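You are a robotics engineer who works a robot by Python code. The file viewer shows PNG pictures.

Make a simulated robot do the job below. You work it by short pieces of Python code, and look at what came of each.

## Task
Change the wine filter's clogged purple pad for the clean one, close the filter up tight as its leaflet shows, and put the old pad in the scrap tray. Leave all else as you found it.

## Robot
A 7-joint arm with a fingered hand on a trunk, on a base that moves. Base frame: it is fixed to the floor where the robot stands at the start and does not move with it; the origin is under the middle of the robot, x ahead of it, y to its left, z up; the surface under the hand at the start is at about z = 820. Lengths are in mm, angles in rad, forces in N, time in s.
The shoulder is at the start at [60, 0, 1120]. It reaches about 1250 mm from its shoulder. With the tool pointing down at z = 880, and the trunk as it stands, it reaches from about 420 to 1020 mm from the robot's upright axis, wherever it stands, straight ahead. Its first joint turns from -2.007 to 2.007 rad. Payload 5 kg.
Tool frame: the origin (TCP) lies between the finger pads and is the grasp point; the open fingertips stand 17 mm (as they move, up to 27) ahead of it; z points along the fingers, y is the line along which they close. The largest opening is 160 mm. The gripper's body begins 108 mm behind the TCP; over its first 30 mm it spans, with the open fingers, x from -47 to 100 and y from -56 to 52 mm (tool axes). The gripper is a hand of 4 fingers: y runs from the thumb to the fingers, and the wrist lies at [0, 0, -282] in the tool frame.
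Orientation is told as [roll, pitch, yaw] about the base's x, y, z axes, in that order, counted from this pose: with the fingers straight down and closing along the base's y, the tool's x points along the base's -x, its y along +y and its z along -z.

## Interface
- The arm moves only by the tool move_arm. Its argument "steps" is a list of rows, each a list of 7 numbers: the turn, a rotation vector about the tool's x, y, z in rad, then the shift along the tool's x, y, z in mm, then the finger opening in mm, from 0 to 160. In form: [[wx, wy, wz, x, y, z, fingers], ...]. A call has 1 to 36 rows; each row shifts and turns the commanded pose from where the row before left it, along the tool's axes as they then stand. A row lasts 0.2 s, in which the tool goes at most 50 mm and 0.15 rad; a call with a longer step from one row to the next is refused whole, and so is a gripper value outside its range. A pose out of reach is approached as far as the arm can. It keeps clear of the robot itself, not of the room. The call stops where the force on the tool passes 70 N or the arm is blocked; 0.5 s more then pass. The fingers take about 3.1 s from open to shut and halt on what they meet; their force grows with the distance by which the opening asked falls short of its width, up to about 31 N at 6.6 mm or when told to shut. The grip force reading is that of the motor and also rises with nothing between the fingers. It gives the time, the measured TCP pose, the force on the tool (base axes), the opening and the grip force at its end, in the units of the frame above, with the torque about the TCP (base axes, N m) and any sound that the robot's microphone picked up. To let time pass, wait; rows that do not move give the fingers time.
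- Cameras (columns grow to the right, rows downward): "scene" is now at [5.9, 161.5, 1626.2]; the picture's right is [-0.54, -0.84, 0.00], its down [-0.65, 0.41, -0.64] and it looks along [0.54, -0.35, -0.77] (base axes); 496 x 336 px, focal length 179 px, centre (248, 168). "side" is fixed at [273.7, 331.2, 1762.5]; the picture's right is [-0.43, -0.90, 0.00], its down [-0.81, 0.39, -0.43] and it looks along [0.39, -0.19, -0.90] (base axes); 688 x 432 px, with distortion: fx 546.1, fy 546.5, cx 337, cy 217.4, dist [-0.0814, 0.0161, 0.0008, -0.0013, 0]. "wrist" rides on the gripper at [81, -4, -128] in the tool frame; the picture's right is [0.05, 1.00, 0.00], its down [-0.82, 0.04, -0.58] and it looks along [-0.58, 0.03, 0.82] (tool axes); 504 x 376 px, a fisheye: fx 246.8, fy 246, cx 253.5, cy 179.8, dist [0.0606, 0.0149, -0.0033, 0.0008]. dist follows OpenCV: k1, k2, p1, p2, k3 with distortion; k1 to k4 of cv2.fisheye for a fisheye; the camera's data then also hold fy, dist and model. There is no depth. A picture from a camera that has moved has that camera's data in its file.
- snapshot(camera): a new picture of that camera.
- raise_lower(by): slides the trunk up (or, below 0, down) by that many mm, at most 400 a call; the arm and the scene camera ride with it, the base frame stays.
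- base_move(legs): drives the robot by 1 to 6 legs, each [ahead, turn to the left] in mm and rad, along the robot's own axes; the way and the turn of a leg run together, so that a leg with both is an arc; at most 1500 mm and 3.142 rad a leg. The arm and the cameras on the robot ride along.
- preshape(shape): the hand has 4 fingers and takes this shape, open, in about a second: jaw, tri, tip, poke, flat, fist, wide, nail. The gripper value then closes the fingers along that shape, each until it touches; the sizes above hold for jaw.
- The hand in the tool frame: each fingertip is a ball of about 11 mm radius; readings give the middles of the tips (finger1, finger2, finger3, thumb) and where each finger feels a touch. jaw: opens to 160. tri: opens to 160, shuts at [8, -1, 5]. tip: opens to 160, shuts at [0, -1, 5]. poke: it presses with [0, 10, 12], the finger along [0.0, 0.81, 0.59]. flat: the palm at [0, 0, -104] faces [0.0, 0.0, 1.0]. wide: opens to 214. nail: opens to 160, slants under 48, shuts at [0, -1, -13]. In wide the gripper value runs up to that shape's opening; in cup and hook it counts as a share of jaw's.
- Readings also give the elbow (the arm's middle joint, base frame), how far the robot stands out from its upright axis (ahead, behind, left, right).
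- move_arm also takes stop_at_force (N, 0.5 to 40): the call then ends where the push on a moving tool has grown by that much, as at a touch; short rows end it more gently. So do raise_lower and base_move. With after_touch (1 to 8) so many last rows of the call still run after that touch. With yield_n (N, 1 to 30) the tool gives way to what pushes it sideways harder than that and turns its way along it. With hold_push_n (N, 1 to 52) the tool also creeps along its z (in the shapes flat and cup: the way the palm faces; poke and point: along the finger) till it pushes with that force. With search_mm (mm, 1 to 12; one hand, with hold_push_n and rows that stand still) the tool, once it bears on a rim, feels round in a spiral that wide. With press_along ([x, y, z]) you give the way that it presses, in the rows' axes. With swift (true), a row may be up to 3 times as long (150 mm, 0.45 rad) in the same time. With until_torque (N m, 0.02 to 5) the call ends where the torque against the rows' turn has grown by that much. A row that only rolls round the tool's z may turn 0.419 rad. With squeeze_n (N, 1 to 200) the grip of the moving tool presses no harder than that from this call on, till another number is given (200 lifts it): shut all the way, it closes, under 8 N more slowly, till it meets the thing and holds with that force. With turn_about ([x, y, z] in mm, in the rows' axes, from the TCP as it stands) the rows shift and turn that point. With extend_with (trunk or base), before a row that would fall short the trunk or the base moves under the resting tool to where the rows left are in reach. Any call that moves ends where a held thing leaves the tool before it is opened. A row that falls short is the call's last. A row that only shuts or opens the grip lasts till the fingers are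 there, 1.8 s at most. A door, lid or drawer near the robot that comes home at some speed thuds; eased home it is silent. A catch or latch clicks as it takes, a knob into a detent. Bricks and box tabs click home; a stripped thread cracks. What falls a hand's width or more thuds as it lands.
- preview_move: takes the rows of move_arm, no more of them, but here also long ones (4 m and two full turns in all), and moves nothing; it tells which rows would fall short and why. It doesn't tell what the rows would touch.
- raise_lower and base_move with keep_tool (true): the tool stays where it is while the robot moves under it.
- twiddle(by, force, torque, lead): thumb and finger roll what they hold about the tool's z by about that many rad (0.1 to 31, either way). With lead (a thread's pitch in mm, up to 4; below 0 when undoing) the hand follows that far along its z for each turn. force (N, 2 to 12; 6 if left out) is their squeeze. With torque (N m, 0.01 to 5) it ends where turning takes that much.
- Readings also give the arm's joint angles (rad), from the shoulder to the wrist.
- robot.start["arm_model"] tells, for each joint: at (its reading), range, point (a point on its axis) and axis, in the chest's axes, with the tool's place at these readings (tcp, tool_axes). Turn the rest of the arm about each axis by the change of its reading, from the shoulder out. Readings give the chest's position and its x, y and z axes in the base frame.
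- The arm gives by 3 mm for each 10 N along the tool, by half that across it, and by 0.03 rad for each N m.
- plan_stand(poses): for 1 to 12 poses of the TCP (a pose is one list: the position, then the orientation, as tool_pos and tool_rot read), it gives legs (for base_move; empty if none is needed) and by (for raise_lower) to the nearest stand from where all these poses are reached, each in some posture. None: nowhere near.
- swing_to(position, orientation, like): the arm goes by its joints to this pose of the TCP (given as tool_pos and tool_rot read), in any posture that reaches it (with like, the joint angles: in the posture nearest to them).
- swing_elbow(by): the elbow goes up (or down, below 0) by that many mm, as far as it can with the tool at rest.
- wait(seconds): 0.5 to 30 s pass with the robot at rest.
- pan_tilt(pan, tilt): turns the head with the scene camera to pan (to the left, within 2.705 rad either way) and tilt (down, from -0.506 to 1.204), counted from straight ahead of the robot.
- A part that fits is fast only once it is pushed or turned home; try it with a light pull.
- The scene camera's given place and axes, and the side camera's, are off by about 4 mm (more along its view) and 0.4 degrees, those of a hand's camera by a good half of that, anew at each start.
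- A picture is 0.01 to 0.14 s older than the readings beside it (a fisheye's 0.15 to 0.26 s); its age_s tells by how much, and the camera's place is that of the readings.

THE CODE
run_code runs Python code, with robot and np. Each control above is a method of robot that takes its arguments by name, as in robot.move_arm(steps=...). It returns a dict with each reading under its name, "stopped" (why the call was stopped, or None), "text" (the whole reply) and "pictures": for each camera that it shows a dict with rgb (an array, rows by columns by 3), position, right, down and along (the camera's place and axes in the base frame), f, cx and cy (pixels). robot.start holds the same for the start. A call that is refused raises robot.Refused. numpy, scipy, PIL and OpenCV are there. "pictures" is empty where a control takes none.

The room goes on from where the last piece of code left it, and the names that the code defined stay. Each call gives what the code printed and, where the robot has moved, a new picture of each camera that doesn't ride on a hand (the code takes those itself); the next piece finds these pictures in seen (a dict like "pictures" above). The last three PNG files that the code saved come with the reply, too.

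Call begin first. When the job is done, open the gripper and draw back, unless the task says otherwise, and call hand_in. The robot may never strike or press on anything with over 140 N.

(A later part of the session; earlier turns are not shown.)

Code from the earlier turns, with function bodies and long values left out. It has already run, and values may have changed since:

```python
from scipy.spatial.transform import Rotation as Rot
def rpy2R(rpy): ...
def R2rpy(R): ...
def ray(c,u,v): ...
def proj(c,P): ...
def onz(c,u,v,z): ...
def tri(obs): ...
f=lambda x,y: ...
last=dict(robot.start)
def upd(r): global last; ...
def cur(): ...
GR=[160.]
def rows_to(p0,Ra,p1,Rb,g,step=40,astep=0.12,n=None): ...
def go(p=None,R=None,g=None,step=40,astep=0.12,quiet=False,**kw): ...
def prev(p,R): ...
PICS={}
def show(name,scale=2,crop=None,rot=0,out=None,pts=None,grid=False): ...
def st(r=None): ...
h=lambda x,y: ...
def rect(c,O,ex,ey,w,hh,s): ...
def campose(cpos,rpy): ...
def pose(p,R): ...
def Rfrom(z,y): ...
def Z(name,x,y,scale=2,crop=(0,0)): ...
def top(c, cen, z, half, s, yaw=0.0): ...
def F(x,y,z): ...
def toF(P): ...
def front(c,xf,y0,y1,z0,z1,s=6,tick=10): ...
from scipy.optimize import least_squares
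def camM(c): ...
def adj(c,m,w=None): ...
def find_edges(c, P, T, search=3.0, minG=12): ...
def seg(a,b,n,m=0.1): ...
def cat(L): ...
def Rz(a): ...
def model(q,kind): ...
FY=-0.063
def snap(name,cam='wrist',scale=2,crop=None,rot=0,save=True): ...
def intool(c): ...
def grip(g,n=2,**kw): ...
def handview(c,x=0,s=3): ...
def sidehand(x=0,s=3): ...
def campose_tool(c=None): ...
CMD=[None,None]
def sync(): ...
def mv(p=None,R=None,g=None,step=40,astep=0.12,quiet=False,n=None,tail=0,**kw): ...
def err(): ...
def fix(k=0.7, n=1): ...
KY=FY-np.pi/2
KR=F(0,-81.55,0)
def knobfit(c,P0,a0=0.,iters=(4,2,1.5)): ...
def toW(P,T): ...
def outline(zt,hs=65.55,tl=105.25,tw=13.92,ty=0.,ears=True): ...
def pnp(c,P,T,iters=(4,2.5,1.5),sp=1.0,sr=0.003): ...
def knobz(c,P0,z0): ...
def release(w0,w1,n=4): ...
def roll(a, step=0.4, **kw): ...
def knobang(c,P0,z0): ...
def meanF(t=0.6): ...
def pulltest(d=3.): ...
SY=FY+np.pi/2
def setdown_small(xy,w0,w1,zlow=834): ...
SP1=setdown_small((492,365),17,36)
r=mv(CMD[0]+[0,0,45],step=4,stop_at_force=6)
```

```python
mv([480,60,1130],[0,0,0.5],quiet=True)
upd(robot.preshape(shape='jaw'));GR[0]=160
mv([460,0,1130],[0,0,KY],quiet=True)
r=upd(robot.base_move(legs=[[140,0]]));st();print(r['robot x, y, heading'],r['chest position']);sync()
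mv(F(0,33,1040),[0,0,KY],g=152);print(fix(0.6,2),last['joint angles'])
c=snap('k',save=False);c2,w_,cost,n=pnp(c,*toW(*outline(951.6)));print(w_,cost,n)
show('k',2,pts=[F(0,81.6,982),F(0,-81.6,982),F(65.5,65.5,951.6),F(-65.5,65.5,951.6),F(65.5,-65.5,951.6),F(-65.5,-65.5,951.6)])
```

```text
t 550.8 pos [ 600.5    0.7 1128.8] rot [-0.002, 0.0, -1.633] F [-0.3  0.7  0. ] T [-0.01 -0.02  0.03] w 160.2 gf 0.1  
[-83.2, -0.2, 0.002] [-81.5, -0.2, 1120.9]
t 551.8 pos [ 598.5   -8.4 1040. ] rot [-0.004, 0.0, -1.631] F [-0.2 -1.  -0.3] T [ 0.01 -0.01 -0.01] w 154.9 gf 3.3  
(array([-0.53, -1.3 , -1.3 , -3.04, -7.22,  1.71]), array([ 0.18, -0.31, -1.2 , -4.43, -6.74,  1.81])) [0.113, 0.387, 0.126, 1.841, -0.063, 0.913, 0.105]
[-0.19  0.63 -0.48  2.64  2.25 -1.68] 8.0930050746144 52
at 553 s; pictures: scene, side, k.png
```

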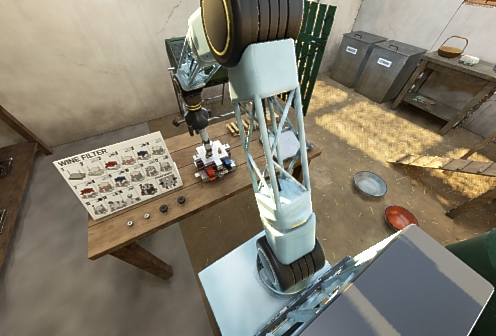

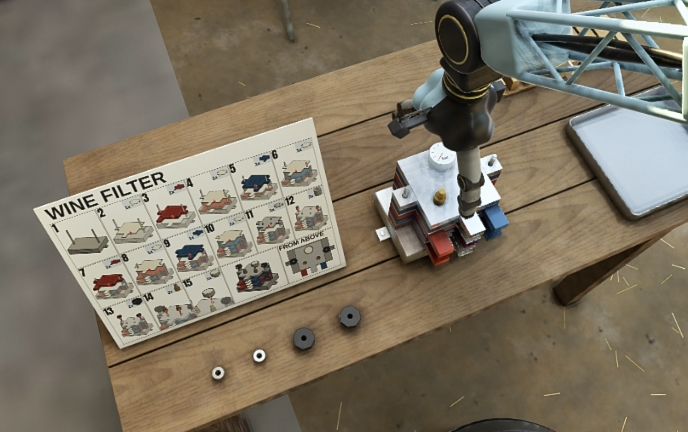

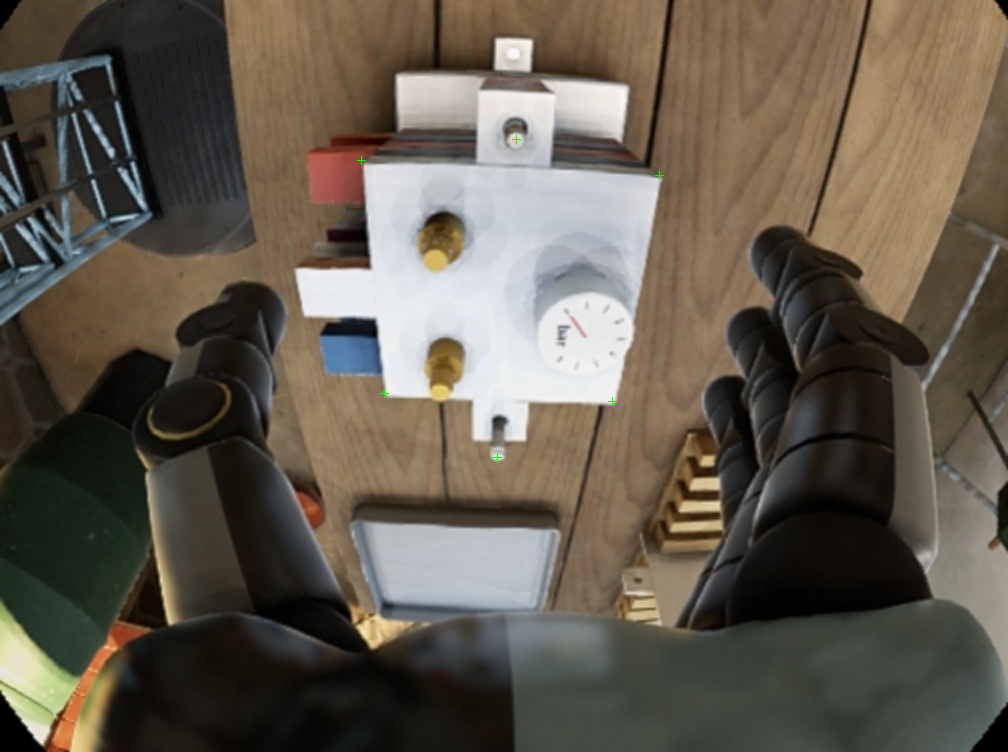

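```python
mv(F(0,31,975),quiet=True);print(fix(0.4))
r=mv(F(0,31,938),step=3,stop_at_force=3);print(err(),r['fingertips'])
c=snap('A0');c2,w_,cost,n=pnp(c,*toW(*outline(951.6)));print(w_,cost,n,toF(campose_tool(c2)[0]),R2rpy(campose_tool(c2)[1])*1e3)
```

```text
(array([-0.47, -0.4 , -1.03, -1.45, -5.99,  2.82]), array([ 0.91, -1.22,  0.  , -3.43, -6.8 ,  0.81]))
t 557.4 pos [601.6 -10.2 938.3] rot [0.007, -0.003, -1.633] F [-0.5 -0.6  0.1] T [0.04 0.02 0.02] w 150.8 gf 0.0  
(array([ 0.44, -0.3 , -0.74, -1.41, -6.16,  0.27]), array([ 2.21, -1.02,  0.3 , -3.43, -6.8 ,  0.81])) [[29.5, 86.8, 6.8], [0.1, 86.3, 6.1], [-29.3, 86.0, 5.8], [0.6, -88.5, 3.7]]
[-0.61  0.02  2.17 -1.28  0.66 -1.4 ] 9.342488873294476 29 [ -0.34  30.54 939.54] [    5.66    -2.34 -1634.93]
at 557 s; pictures: scene, side, A0.png
```

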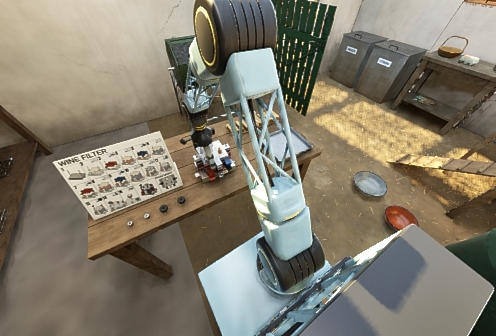

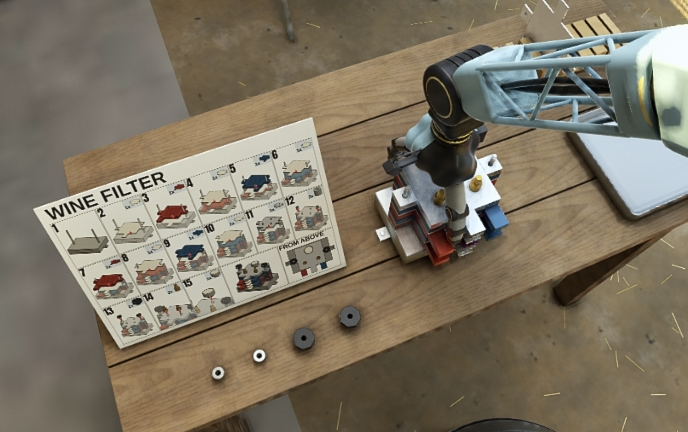

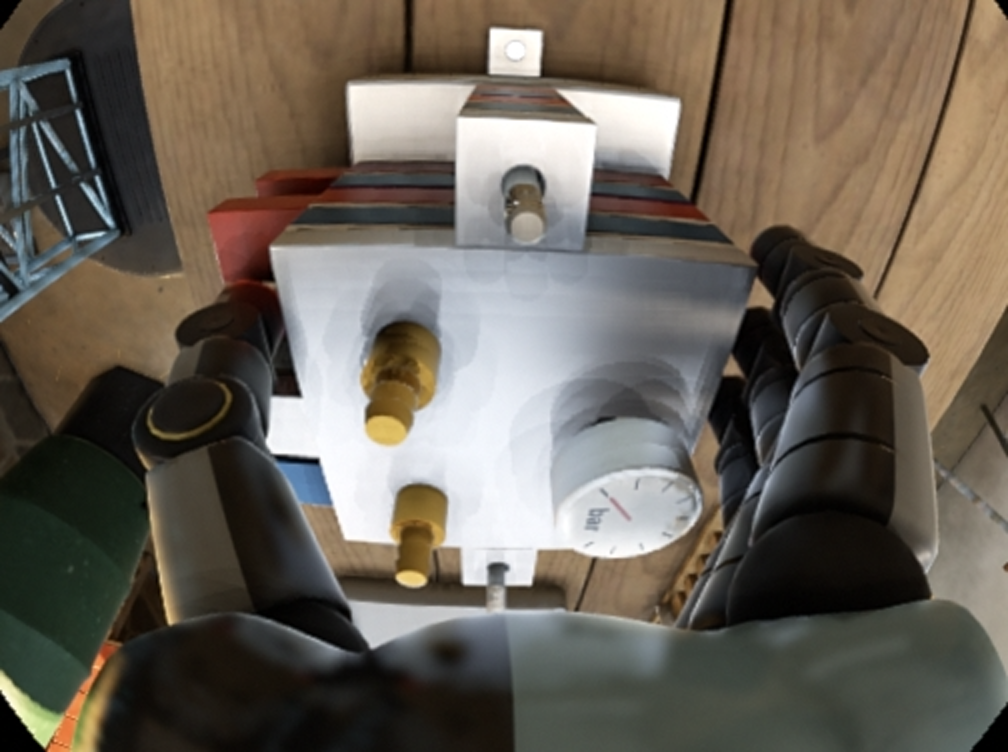

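```python
fix(0.5);print(err())
r=grip(126,3,squeeze_n=200);st();print(r['fingertips'])
r=grip(118,3);st();print(r['fingertips'])
print(meanF(1),last['wrist_torque'],last.get('touch'),err())
c=snap('A1')
```

```text
(array([-1.8 , -0.36,  1.16,  1.25,  2.73,  0.19]), array([-0.79,  1.48,  1.5 ,  4.05,  0.75,  0.8 ]))
t 560.1 pos [600.   -8.7 939.4] rot [-0.001, 0.004, -1.631] F [1.  0.5 0.1] T [-0.04 -0.05  0.02] w 123.5 gf 2.1  
    mean force : [0.37, 0.01, 0.51]
[[30.2, 73.9, 6.4], [-0.1, 73.1, 5.9], [-29.5, 73.0, 5.4], [-0.4, -75.6, 4.0]]
t 561.4 pos [599.6  -8.5 939.6] rot [-0.005, 0.001, -1.631] F [-0.7  0.4  4.3] T [-0.02 -0.04  0.02] w 120.8 gf 15.6  
    mean force : [1.17, 0.11, 1.71]
    touch : [[30.5, 64.4, 5.7], [0.0, 64.9, 5.6], [-29.6, 64.6, 6.2], [0.0, -67.2, 1.8]]
[[29.5, 72.7, 5.7], [0.1, 72.2, 6.0], [-29.6, 72.5, 6.0], [-0.2, -73.9, 4.7]]
[0.76 0.05 1.61] [0.01, 0.12, 0.04] [[29.9, 65.0, 5.4], [0.1, 64.9, 4.3], [-29.9, 65.3, 5.6], [-0.2, -67.1, 2.1]] (array([-0.39,  0.02,  1.64,  0.31,  6.08,  3.08]), array([0.41, 0.58, 1.8 , 1.31, 4.93, 2.8 ]))
at 563 s; pictures: scene, side, A1.png
```

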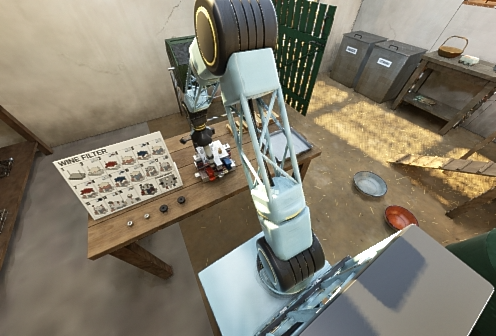

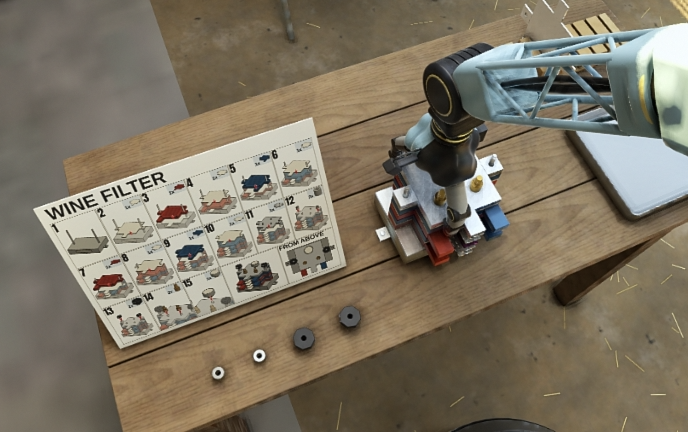

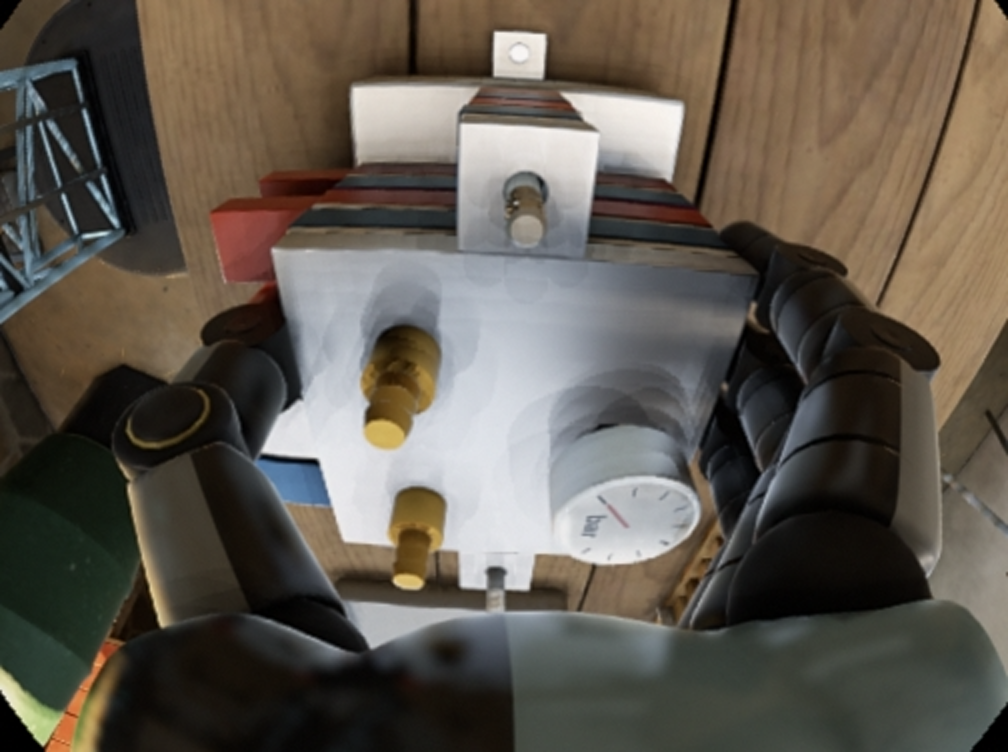

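```python
r=grip(140,2)
mv(CMD[0]+[0,0,-2.0],quiet=True,tail=1);st()
r=grip(126,2);r=grip(108,3);st();print(r['fingertips'])
print(meanF(1),last['wrist_torque'],last.get('touch'),err())
snap('A2',save=False)
for i in range(4):
    mv(CMD[0]+[0,0,2.5],quiet=True,tail=1);print(meanF(0.6),last['tool_pos'],last['tool_rot'],last['wrist_torque'],last.get('touch'))
c=snap('A3')
```

```text
t 566.5 pos [599.1  -9.  936.9] rot [-0.005, -0.001, -1.633] F [-0.6 -0.3 -1.7] T [ 0.03 -0.02  0.01] w 139.3 gf 0.1  
t 569.6 pos [599.3  -9.  936.8] rot [-0.005, -0.001, -1.631] F [2.  2.6 0.8] T [-0.02  0.    0.04] w 121.7 gf 31.3  
    mean force : [0.4, 0.54, 0.07]
    touch : [[30.1, 64.9, 6.3], [0.5, 64.6, 6.1], [-30.5, 65.2, 5.9], [0.5, -66.6, 1.0]]
[[29.2, 72.6, 5.7], [-0.3, 72.2, 6.0], [-30.6, 72.5, 5.1], [-0.7, -75.9, 3.6]]
[ 1.45  1.96 -0.06] [-0.05, 0.01, 0.04] [[29.5, 65.5, 5.9], [-0.2, 64.8, 5.9], [-29.9, 65.6, 6.0], [0.3, -67.3, 1.1]] (array([-0.07, -0.2 ,  0.55,  0.21,  6.64,  2.97]), array([-0.09,  0.18,  0.8 , -0.69,  5.05,  2.79]))
[ 1.9   1.87 -3.77] [599.2, -9.0, 937.2] [-0.007, 0.001, -1.629] [0.02, -0.02, 0.06] [[29.6, 65.0, 6.2], [0.2, 64.8, 5.9], [-29.6, 65.7, 6.0], [0.3, -67.0, 1.2]]
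[ 1.77  2.04 -9.65] [599.9, -8.6, 938.4] [-0.008, 0.003, -1.629] [0.04, -0.03, 0.05] [[29.6, 65.4, 5.8], [-0.2, 64.7, 5.6], [-29.1, 65.0, 6.3], [0.2, -66.5, 0.6]]
[  2.01   1.83 -10.52] [599.0, -7.8, 941.0] [-0.004, 0.007, -1.628] [0.23, -0.04, 0.06] [[29.7, 65.5, 6.7], [0.2, 64.8, 5.9], [-30.0, 65.4, 5.7], [0.1, -67.3, 1.3]]
[  1.6    2.26 -10.73] [599.5, -7.7, 942.9] [-0.006, 0.006, -1.63] [0.19, -0.04, 0.04] [[30.0, 64.6, 6.2], [-0.2, 64.8, 6.3], [-30.2, 64.8, 6.2], [-0.1, -67.9, 1.1]]
at 575 s; pictures: scene, side, A3.png
```

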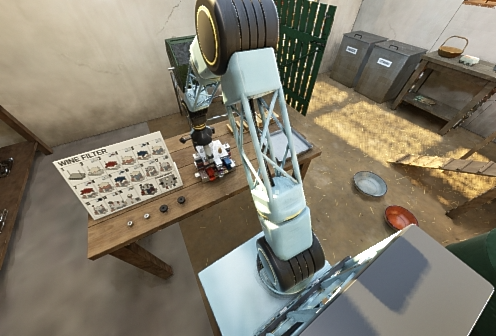

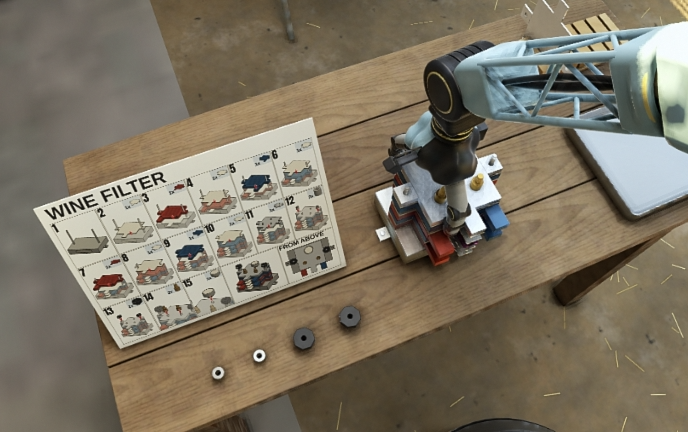

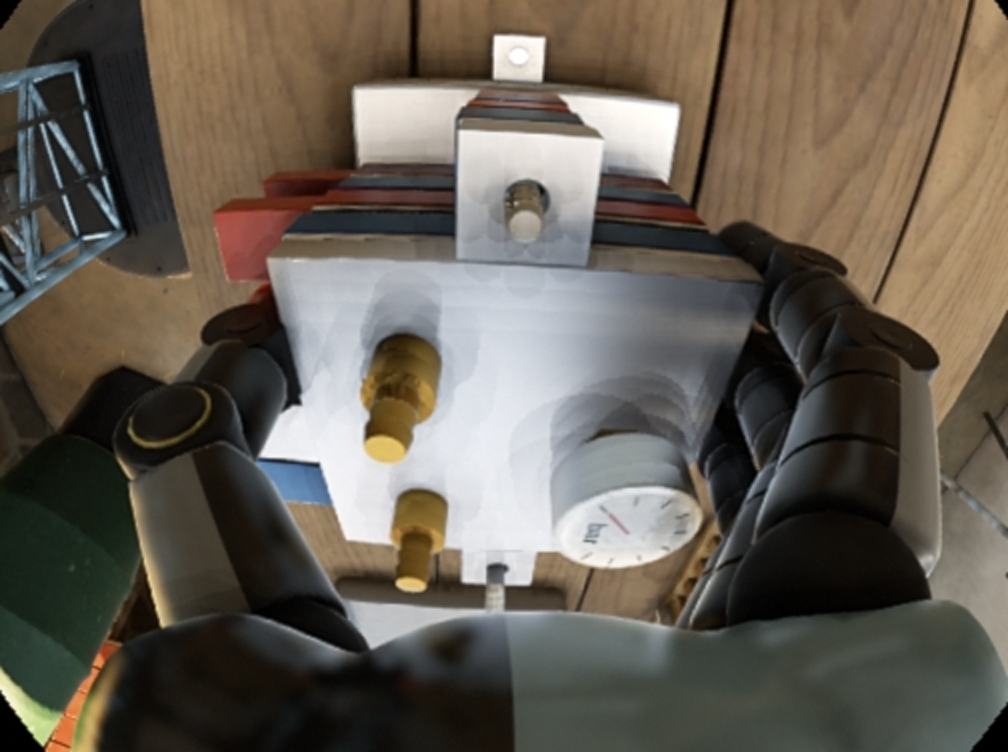

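```python
def circ(cx,cy,z,r,n=10):
    a=np.arange(n)*2*np.pi/n
    return np.stack([cx+r*np.cos(a),cy+r*np.sin(a),z+0*a],1),np.stack([-np.sin(a),np.cos(a),0*a],1)
EH,EY=15.5,97.3
def plate_model(z=0.,ty=0.,tab=True):
    hs=65.55;tl=105.25;tw=13.92
    L=[seg((hs,-hs,z),(hs,hs,z),10,0.05)]
    for s in (1,-1):
        L+=[seg((hs,s*hs,z),(EH,s*hs,z),6),seg((-hs,s*hs,z),(-EH,s*hs,z),6),seg((-hs,s*hs,z),(-hs,ty+s*tw,z),5),
            seg((EH,s*hs,z),(EH,s*EY,z),5),seg((-EH,s*hs,z),(-EH,s*EY,z),5),seg((-EH,s*EY,z),(EH,s*EY,z),5)]
        if tab: L+=[seg((-hs,ty+s*tw,z),(-tl,ty+s*tw,z),4)]
    if tab: L+=[seg((-tl,ty-tw,z),(-tl,ty+tw,z),4)]
    return cat(L)
def objfit(c,P,T,p0,R0_,iters=(5,3,2,1.5),sp=5.,sr=0.05,mask=None,minG=8,draw=None,scale=2.5,crop=None):
    x=np.zeros(6);p0=np.array(p0,float);sp=np.ones(3)*sp;sr=np.ones(3)*sr
    def tf(x):
        R=Rot.from_rotvec(x[3:]).as_matrix()@R0_;return P@R.T+p0+x[:3],T@R.T
    for s_ in iters:
        me,nr,ok=find_edges(c,*tf(x),search=s_,minG=minG)
        if mask is not None: ok&=mask(proj(c,tf(x)[0]))
        def res(x):
            e=((proj(c,tf(x)[0])-me)*nr).sum(1)[ok]/(0.2*s_+0.1)
            return np.r_[np.sign(e)*np.sqrt(np.log1p(e*e)),x[:3]/sp,x[3:]/sr]
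        s=least_squares(res,x,x_scale=[1,1,1,.01,.01,.01]);x=s.x
    e=((proj(c,tf(x)[0])-me)*nr).sum(1)[ok]
    if draw:
        PICS['_d']=c;show('_d',scale,crop,out=draw,pts=tf(x)[0][ok])
    return p0+x[:3],Rot.from_rotvec(x[3:]).as_matrix()@R0_,(int(ok.sum()),round(float(np.median(abs(e))),2))
PM=plate_model()
# nominal cover pose in the tool
RT=rpy2R([0,0,KY]).T@Rz(FY);pT=rpy2R([0,0,KY]).T@(F(0,0,951.6)-F(0,31,937))
for k in ['A0','A1','A2','A3']:
    p_,R_,qq=objfit(intool(PICS[k]),*PM,pT,RT,iters=(7,5,3,2,1.5),mask=lambda uv:uv[:,1]<300,draw='d' if k=='A3' else None)
    print(k,p_,Rot.from_matrix(R_@RT.T).as_rotvec()*1e3,qq)
```

```text
A0 [-30.54   0.33 -12.24] [-1.33 -0.73 -3.27] (66, 0.25)
A1 [-32.     0.24 -13.07] [-13.26  -5.88   6.23] (69, 0.38)
A2 [-31.72   0.64 -17.6 ] [-21.65   5.38   1.36] (62, 0.23)
A3 [-32.15   0.66 -15.64] [-23.83  44.61   3.2 ] (64, 0.26)
at 575 s; pictures: d.png
```

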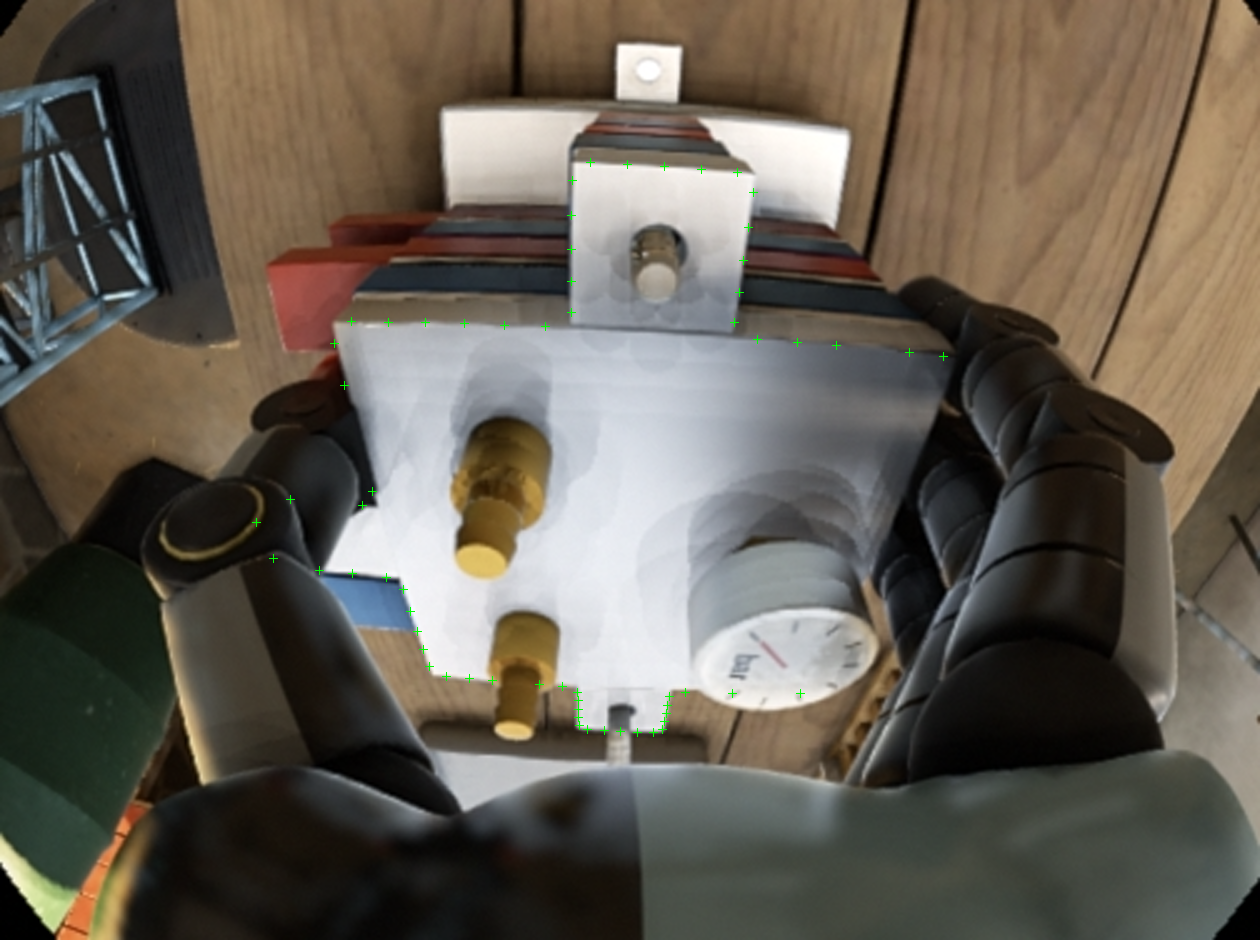

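```python
def coverpose(c=None,init=None,draw=None):
    c=c or snap('_',save=False)
    p0,R0_=init or (pT,RT)
    p_,R_,qq=objfit(intool(c),*PM,p0,R0_,iters=(6,4,3,2,1.5),mask=lambda uv:uv[:,1]<300,draw=draw)
    return p_,R_,qq
inh=coverpose(PICS['A3'])[:2]
def rep():
    global inh
    p_,R_,qq=coverpose(init=inh);inh=(p_,R_)
    f=meanF(0.6);P,R=campose_tool()
    print('in hand',p_,Rot.from_matrix(R_@RT.T).as_rotvec()*1e3,qq,'| world',toF(P+R@p_),Rot.from_matrix(Rz(-FY)@R@R_).as_rotvec()*1e3,'F',f,last['wrist_torque'])
rep();print(last['fingertips'])
mv(CMD[0]+[0,0,3],quiet=True,tail=1);rep()
mv(CMD[0]+[0,0,3],quiet=True,tail=1);rep();print(last['fingertips'],last.get('touch'))
robot.wait(seconds=8);rep()
```

```text
in hand [-32.12   0.66 -15.73] [-24.57  45.05   3.12] (65, 0.26) | world [ -0.1   -0.02 959.32] [ 53.47 -19.44   1.8 ] F [  1.35   2.26 -10.2 ] [0.19, -0.05, 0.06]
[[29.2, 72.6, 5.7], [0.1, 72.5, 7.5], [-30.6, 72.5, 5.1], [0.3, -75.8, 3.2]]
in hand [-32.19   0.58 -15.47] [-24.76  49.25   2.85] (64, 0.2) | world [  0.88  -0.43 962.77] [ 56.7  -19.95   2.09] F [  0.48   2.19 -10.84] [0.24, -0.03, 0.01]
in hand [-32.59   0.38 -13.54] [-10.78  54.86   2.  ] (63, 0.33) | world [  1.25  -0.81 963.86] [62.92 -6.25  2.44] F [  1.09   2.16 -10.34] [0.21, -0.06, 0.07]
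[[29.2, 72.6, 5.7], [0.1, 72.5, 7.5], [-30.6, 72.5, 5.1], [0.3, -75.8, 3.2]] [[30.0, 64.7, 6.9], [-0.7, 64.6, 5.3], [-29.5, 65.3, 5.8], [-0.2, -67.7, 1.2]]
in hand [-32.77   0.29 -13.44] [-11.45  57.48   3.71] (65, 0.28) | world [  1.13  -1.   963.87] [65.49 -6.82  0.58] F [  0.7    2.37 -10.31] [0.22, -0.07, 0.1]
at 587 s; pictures: scene, side
```

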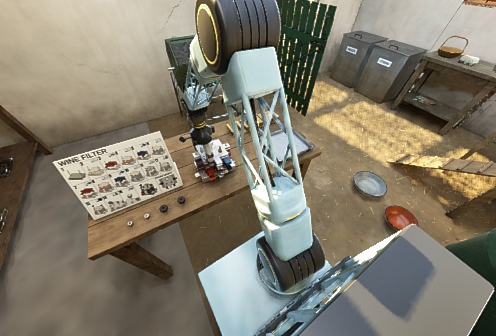

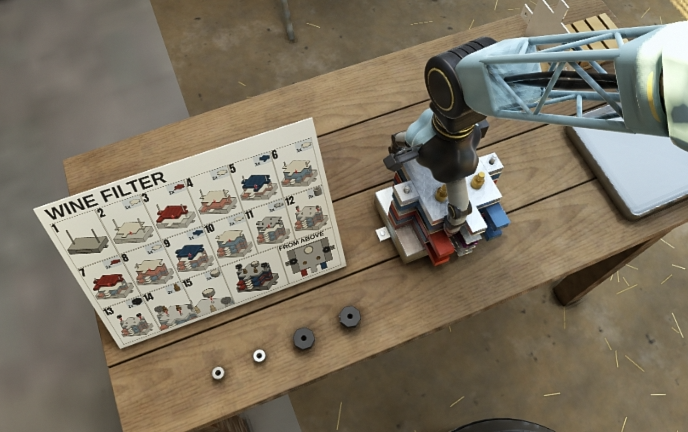

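```python
for i in range(8):
    mv(CMD[0]+[0,0,-2],quiet=True,tail=1);f=meanF(0.5);print(f,last['tool_pos'])
    if f[2]>-0.8: break
rep()
r=release(125,150,4);st()
mv(F(0,31,1000),step=10,stop_at_force=5)
TH=np.radians(15)
mv(F(2.5,7.8,1000),[0,0,KY-TH],g=160);print(fix(0.4))
c=snap('k',save=False);p_,R_,qq=objfit(c,*PM,F(0,0,951.6),Rz(FY),mask=lambda uv:uv[:,1]<300,draw='d');print(toF(p_),Rot.from_matrix(Rz(-FY)@R_).as_rotvec()*1e3,qq)
```

```text
[ 0.85  2.46 -8.64] [601.6, -8.7, 948.4]
[ 0.6   2.24 -8.32] [599.6, -9.4, 946.0]
[ 0.41  2.73 -7.41] [600.8, -9.2, 945.7]
[ 2.98  2.57 -7.36] [600.1, -9.4, 943.8]
[-0.26  1.02 -6.26] [600.7, -9.8, 941.4]
[ 0.49  0.22 -6.43] [600.1, -10.1, 939.5]
[0.36 0.31 3.33] [600.7, -8.5, 942.1]
in hand [-31.5    0.44 -12.3 ] [-24.97  -7.58   1.2 ] (67, 0.27) | world [  1.53  -0.24 952.78] [ -6.33 -15.12   1.47] F [0.56 0.67 2.72] [-0.05, 0.12, 0.11]
t 599.7 pos [600.3  -8.5 940. ] rot [-0.023, 0.0, -1.632] F [-0.3  0.2 -0.3] T [ 0.01  0.01 -0.01] w 147.9 gf 0.0  
    mean force : [0.31, -0.05, -0.27]
t 602.8 pos [ 601.2   -9.4 1001.3] rot [-0.005, 0.0, -1.631] F [-0.3 -0.4 -0.2] T [0.01 0.   0.01] w 147.9 gf 0.0  
t 603.9 pos [ 601.4  -32.8 1001.2] rot [0.002, 0.002, -1.899] F [ 0.9  0.  -0.1] T [-0.03  0.01  0.01] w 158.4 gf 0.1  
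(array([-1.6 ,  0.68,  1.46,  3.04,  1.8 , -2.42]), array([ 1.27,  1.39,  0.4 ,  1.59,  1.58, -1.4 ]))
[ -0.2   -0.38 953.12] [-1.91 -1.4  -2.75] (84, 0.2)
at 604 s; pictures: scene, side, d.png
```

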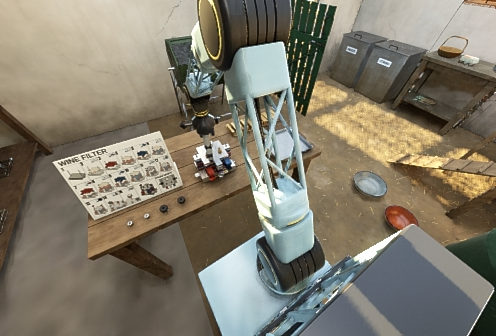

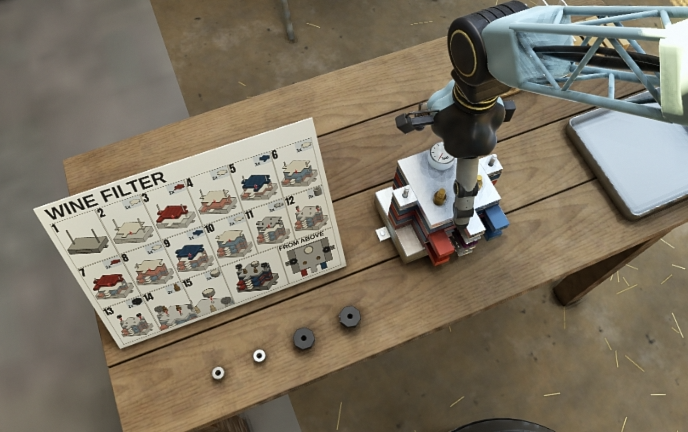

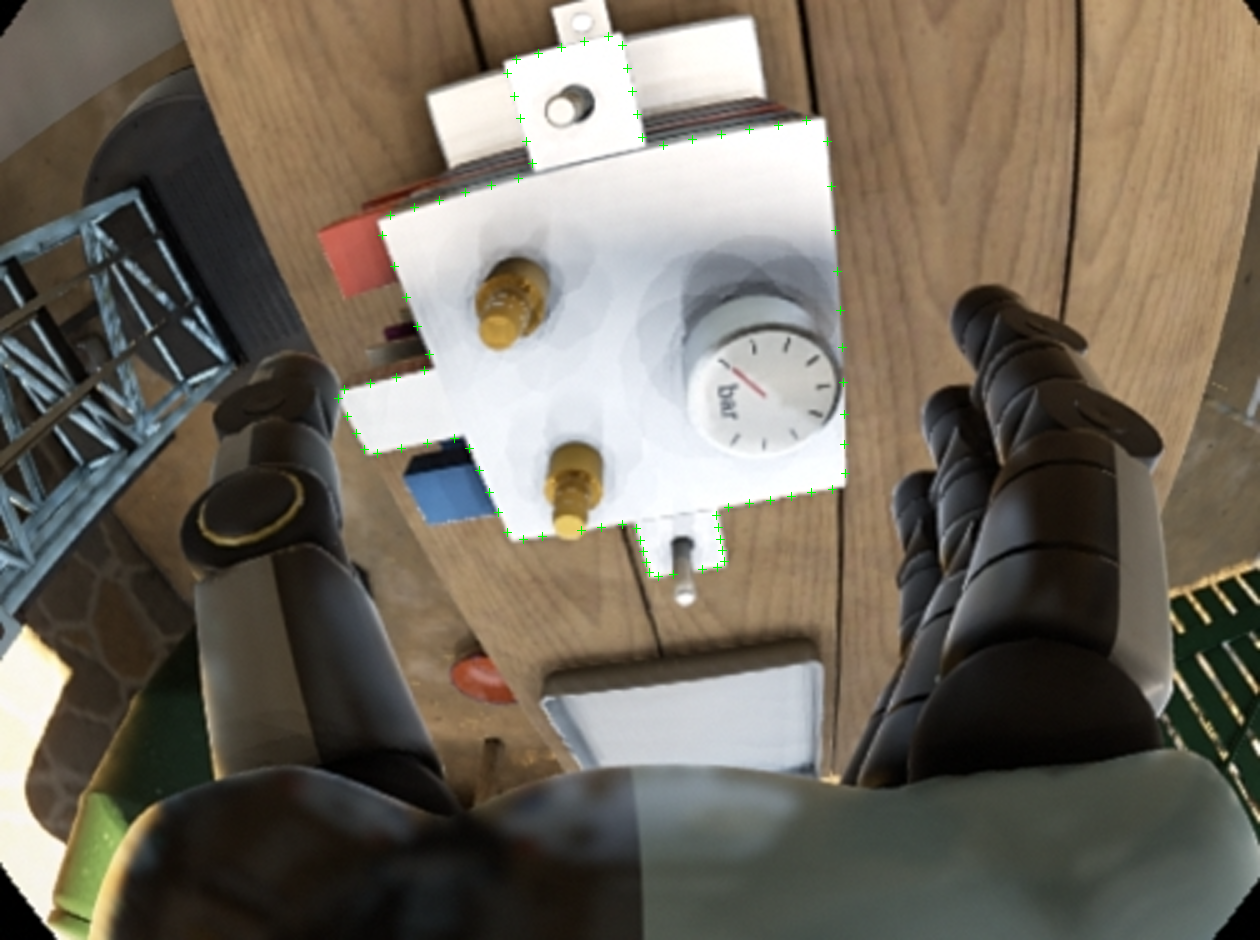

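```python
mv(F(2.5,7.8,965),quiet=True,stop_at_force=3)
r=mv(F(2.5,7.8,937),step=3,stop_at_force=3);print(err(),r['fingertips'])
Rg=rpy2R([0,0,KY-TH]);RT=Rg.T@Rz(FY);pT=Rg.T@(F(0,0,951.6)-F(2.5,7.8,937));inh=(pT,RT)
snap('A4',save=False);rep()
if not r['stopped']:
    for g in (145,135,125,100):
        r=grip(g,2);print(g,r['gripper_width'],r['grasp_force'],r['contact_force'],r['wrist_torque'],r.get('touch'))
    print(r['fingertips']);rep()
snap('A5')
```

```text
t 608.7 pos [600.5 -31.5 938.7] rot [-0.002, 0.001, -1.897] F [-0.3 -0.2  0.5] T [-0.02 -0.06  0.  ] w 158.5 gf 0.1  
    touch : [None, None, [-33.2, 76.2, -17.4], None]
(array([ 1.1 , -0.04,  1.16,  2.51,  0.22,  0.11]), array([ 0.07,  0.99,  1.7 ,  1.59,  1.58, -1.4 ])) [[30.0, 89.6, 6.0], [0.2, 91.1, 5.5], [-30.0, 92.3, 6.0], [-0.4, -93.1, 3.1]]
in hand [ -7.93   1.27 -13.53] [-2.67 -4.83  0.68] (72, 0.27) | world [  2.89  -0.25 951.69] [-3.18 -1.58 -0.16] F [ 0.64 -0.1   0.51] [-0.05, -0.04, 0.05]
145 139.3 8.1 [-4.7, 7.5, 1.7] [0.26, -0.17, 0.5] [None, [-1.8, 67.3, 6.0], [-31.7, 74.5, 2.5], [1.8, -66.9, -18.3]]
135 134.2 5.4 [-2.0, 7.1, 0.1] [0.27, -0.39, 0.76] None
125 124.7 13.1 [-3.5, 3.5, 1.3] [-0.35, -0.09, 0.59] [[28.5, 61.5, 7.3], [-1.5, 67.3, 6.6], [-31.2, 74.0, 5.2], [1.1, -67.4, 2.7]]
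100 121.4 31.8 [-4.7, 8.0, 0.6] [-0.3, -0.29, 1.07] [[29.3, 61.3, 7.1], [-0.7, 66.1, 6.0], [-31.8, 72.3, 5.0], [0.8, -68.5, 2.3]]
[[30.9, 65.3, 7.7], [0.3, 70.0, 6.3], [-29.3, 76.1, 6.2], [0.0, -75.5, 4.1]]
in hand [ -7.19   1.35 -16.64] [-47.77 -55.63  12.84] (27, 0.21) | world [  1.14   4.06 956.32] [-46.48 -25.85  53.63] F [-2.27  6.96  2.92] [0.44, 0.29, 3.78]
at 616 s; pictures: scene, side, A5.png
```

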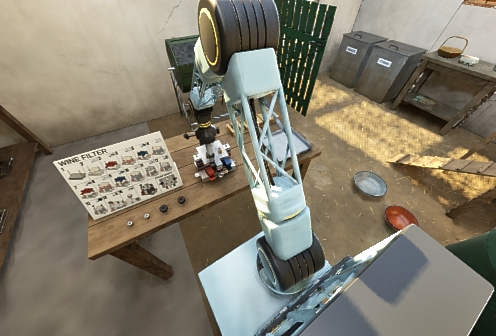

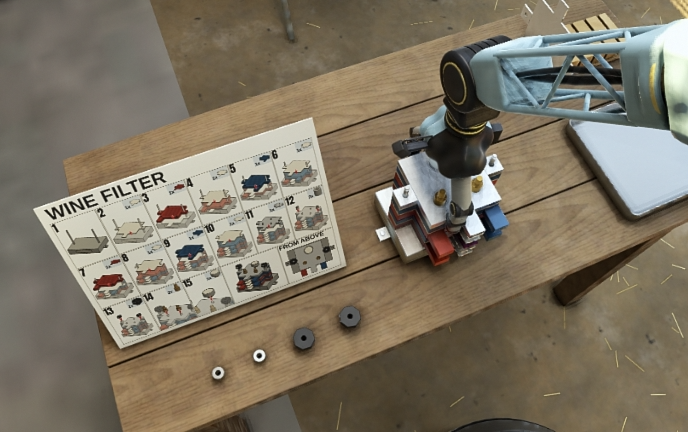

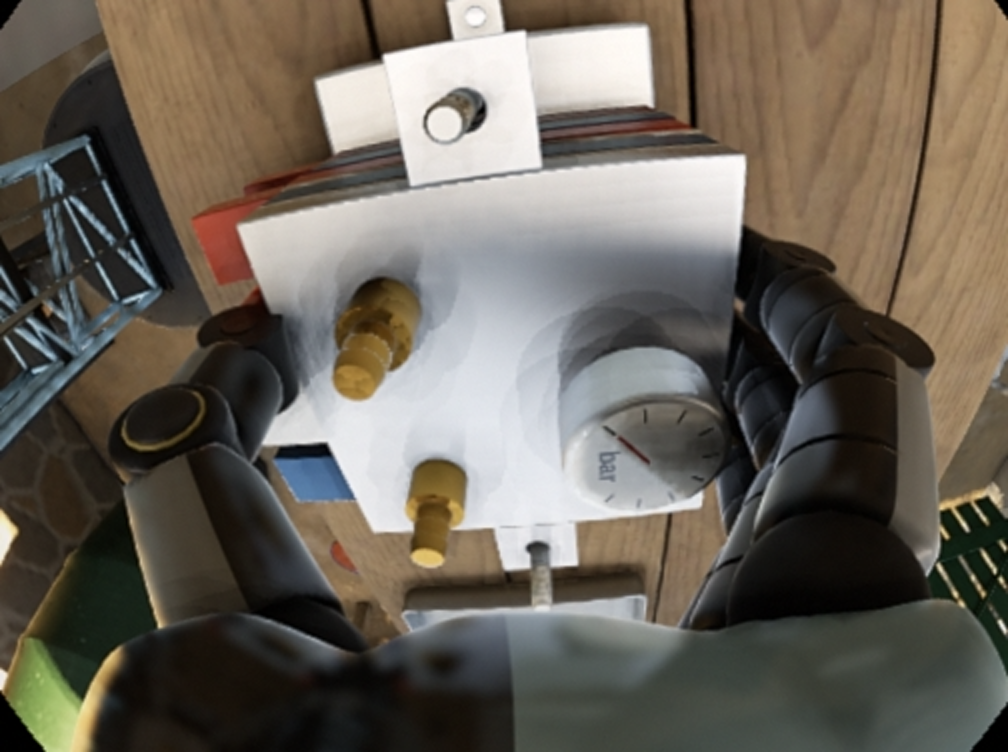

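```python
print(last['text'])
r=grip(122,2);st()
r=release(125,160,4);st();print(r['fingertips'])
print(err())
mv(CMD[0]+[0,0,60],step=10,stop_at_force=5)
c=snap('k',save=False);p_,R_,qq=objfit(c,*PM,F(0,0,951.6),Rz(FY),mask=lambda uv:uv[:,1]<300,draw='d');print(toF(p_),Rot.from_matrix(Rz(-FY)@R_).as_rotvec()*1e3,qq)
```

```text
time_s: 615.2
tool_pos: [600.0, -28.2, 940.0]
tool_rot: [-0.009, 0.008, -1.834]
contact_force: [-4.6, 7.2, 6.0]
mean force: [-2.27, 6.96, 2.92]
wrist_torque: [0.44, 0.29, 3.78]
gripper_width: 120.8
grasp_force: 30.8
shape: jaw
fingertips: [[29.4, 65.9, 6.3], [0.1, 72.3, 6.2], [-29.3, 76.1, 6.2], [0.2, -75.8, 3.2]]
joint angles: [0.106, 0.513, 0.066, 1.892, -0.03, 0.744, 0.237]
elbow: [260.9, -28.0, 1535.1]
trunk travel left (down, up): [-475.0, 515.0]
robot x, y, heading: [-83.5, -0.2, 0.002]
stands out: [781.0, 310.0, 350.0, 350.0]
chest position: [-81.6, -0.4, 1120.3]
chest axes: [[1.0, 0.0012, 0.0003], [-0.0012, 1.0, -0.0007], [-0.0003, 0.0007, 1.0]]
head pan, tilt: [-0.567, 0.869]
t 617.4 pos [600.2 -32.1 939.4] rot [-0.006, 0.004, -1.871] F [-1.2  0.2  2.6] T [-0.07  0.12  0.73] w 128.8 gf 30.6  
    mean force : [-0.44, 3.04, 3.45]
    touch : [None, None, [-32.1, 73.5, 3.1], [2.5, -69.4, 0.5]]
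t 620.1 pos [600.4 -32.1 937.3] rot [-0.002, 0.002, -1.896] F [ 0.8  0.  -0.8] T [ 0.   -0.02  0.  ] w 159.6 gf 0.1  
    mean force : [-0.2, 1.82, 2.1]
[[30.1, 90.2, 5.0], [-0.5, 92.0, 6.1], [-29.9, 90.7, 6.5], [0.1, -92.9, 3.6]]
(array([-0.07,  0.24,  2.64,  2.81,  0.19, -2.18]), array([-0.03,  0.39,  0.3 ,  2.53,  1.26, -0.4 ]))
t 622.9 pos [600.6 -32.6 999.5] rot [0.0, 0.002, -1.896] F [-0.3  0.1  0. ] T [ 0.   -0.02  0.  ] w 159.5 gf 0.0  
[  0.63  -0.01 953.47] [  0.77  -0.77 -10.36] (81, 0.2)
at 623 s; pictures: scene, side, d.png
```

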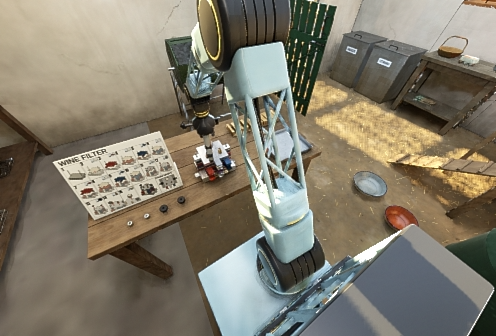

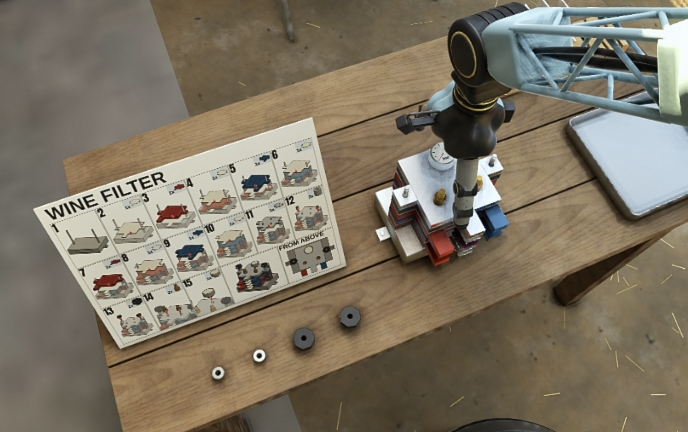

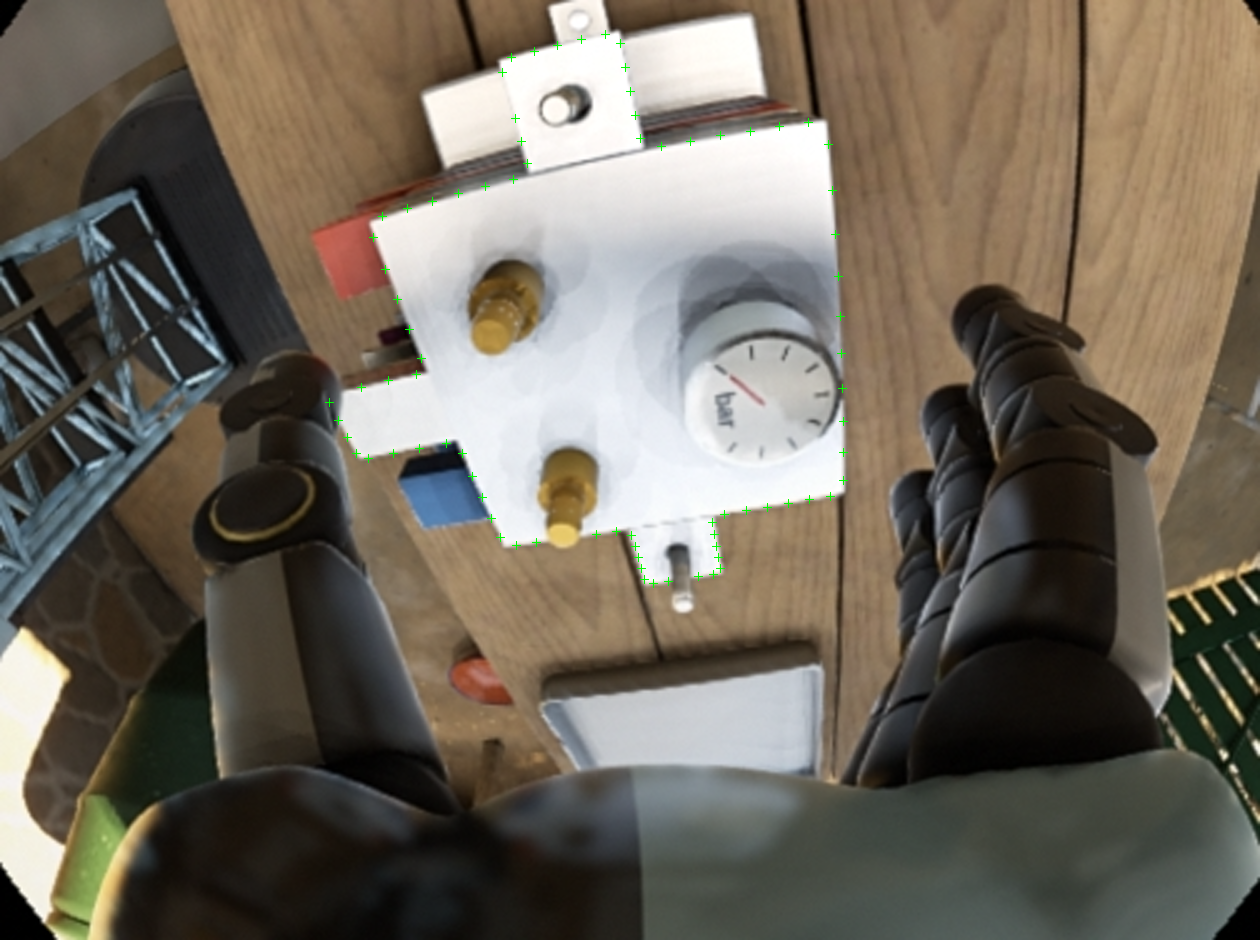

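```python
GY=28.5
mv(F(0.5,GY,1000),[0,0,KY],g=150);print(fix(0.4))
mv(F(0.5,GY,965),quiet=True,stop_at_force=3)
r=mv(F(0.5,GY,936.5),step=3,stop_at_force=3);print(err(),r['fingertips'])
Rg=rpy2R([0,0,KY]);RT=Rg.T@Rz(FY);pT=Rg.T@(F(0,0,951.6)-F(0.5,GY,936.5));inh=(pT,RT)
rep()
if not r['stopped']:
    for g in (134,124,108):
        r=grip(g,2);print(g,r['gripper_width'],r['grasp_force'],r['contact_force'],r['wrist_torque'],r.get('touch'))
    print(r['fingertips']);rep()
snap('A5')
```

```text
t 624.1 pos [ 599.7  -11.1 1000.7] rot [0.0, 0.0, -1.632] F [-0.3 -0.3  0. ] T [-0.01  0.   -0.04] w 149.2 gf 0.0  
(array([-0.96,  0.05,  1.16,  1.13, -0.6 ,  2.15]), array([-0.43,  1.01,  1.  ,  2.  , -0.13, -0.2 ]))
t 628.8 pos [599.2 -11.6 936.8] rot [0.0, 0.002, -1.634] F [ 0.1 -0.5 -0.1] T [ 0.01  0.01 -0.01] w 150.7 gf 0.1  
(array([-0.27,  1.66,  0.63,  2.75,  1.53,  1.67]), array([-0.53,  0.11,  0.3 ,  2.  , -0.13, -0.2 ])) [[29.6, 84.7, 6.1], [-0.2, 84.8, 7.0], [-29.9, 85.6, 5.9], [0.1, -88.1, 4.1]]
in hand [-28.76   0.28 -14.59] [-3.13 -5.93 10.53] (64, 0.2) | world [  0.51   1.34 951.75] [-3.27 -1.71 -8.94] F [-0.2   0.09 -0.12] [-0.02, -0.02, -0.03]
134 133.6 0.1 [0.2, 0.1, -0.1] [0.01, -0.01, 0.02] None
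124 122.3 5.7 [-2.5, 1.1, 1.3] [-0.01, -0.2, 0.14] [[31.0, 66.6, 5.7], [-0.2, 65.6, 6.0], [-30.3, 64.2, 5.6], [-0.3, -65.5, 2.1]]
108 119.5 30.7 [0.4, -0.9, 4.1] [-0.05, -0.01, 0.08] [[30.0, 66.1, 5.4], [0.2, 66.3, 5.9], [-29.8, 65.1, 5.9], [0.2, -65.9, 0.2]]
[[29.5, 70.7, 7.6], [0.4, 71.2, 5.8], [-29.7, 70.4, 5.7], [-0.8, -72.1, 4.7]]
in hand [-29.06   0.5  -15.24] [-4.3  -4.77  2.55] (67, 0.33) | world [  0.97  -0.36 952.99] [-4.64 -5.55  0.67] F [ 0.08 -0.15  2.75] [-0.01, 0.01, 0.05]
at 635 s; pictures: scene, side, A5.png
```

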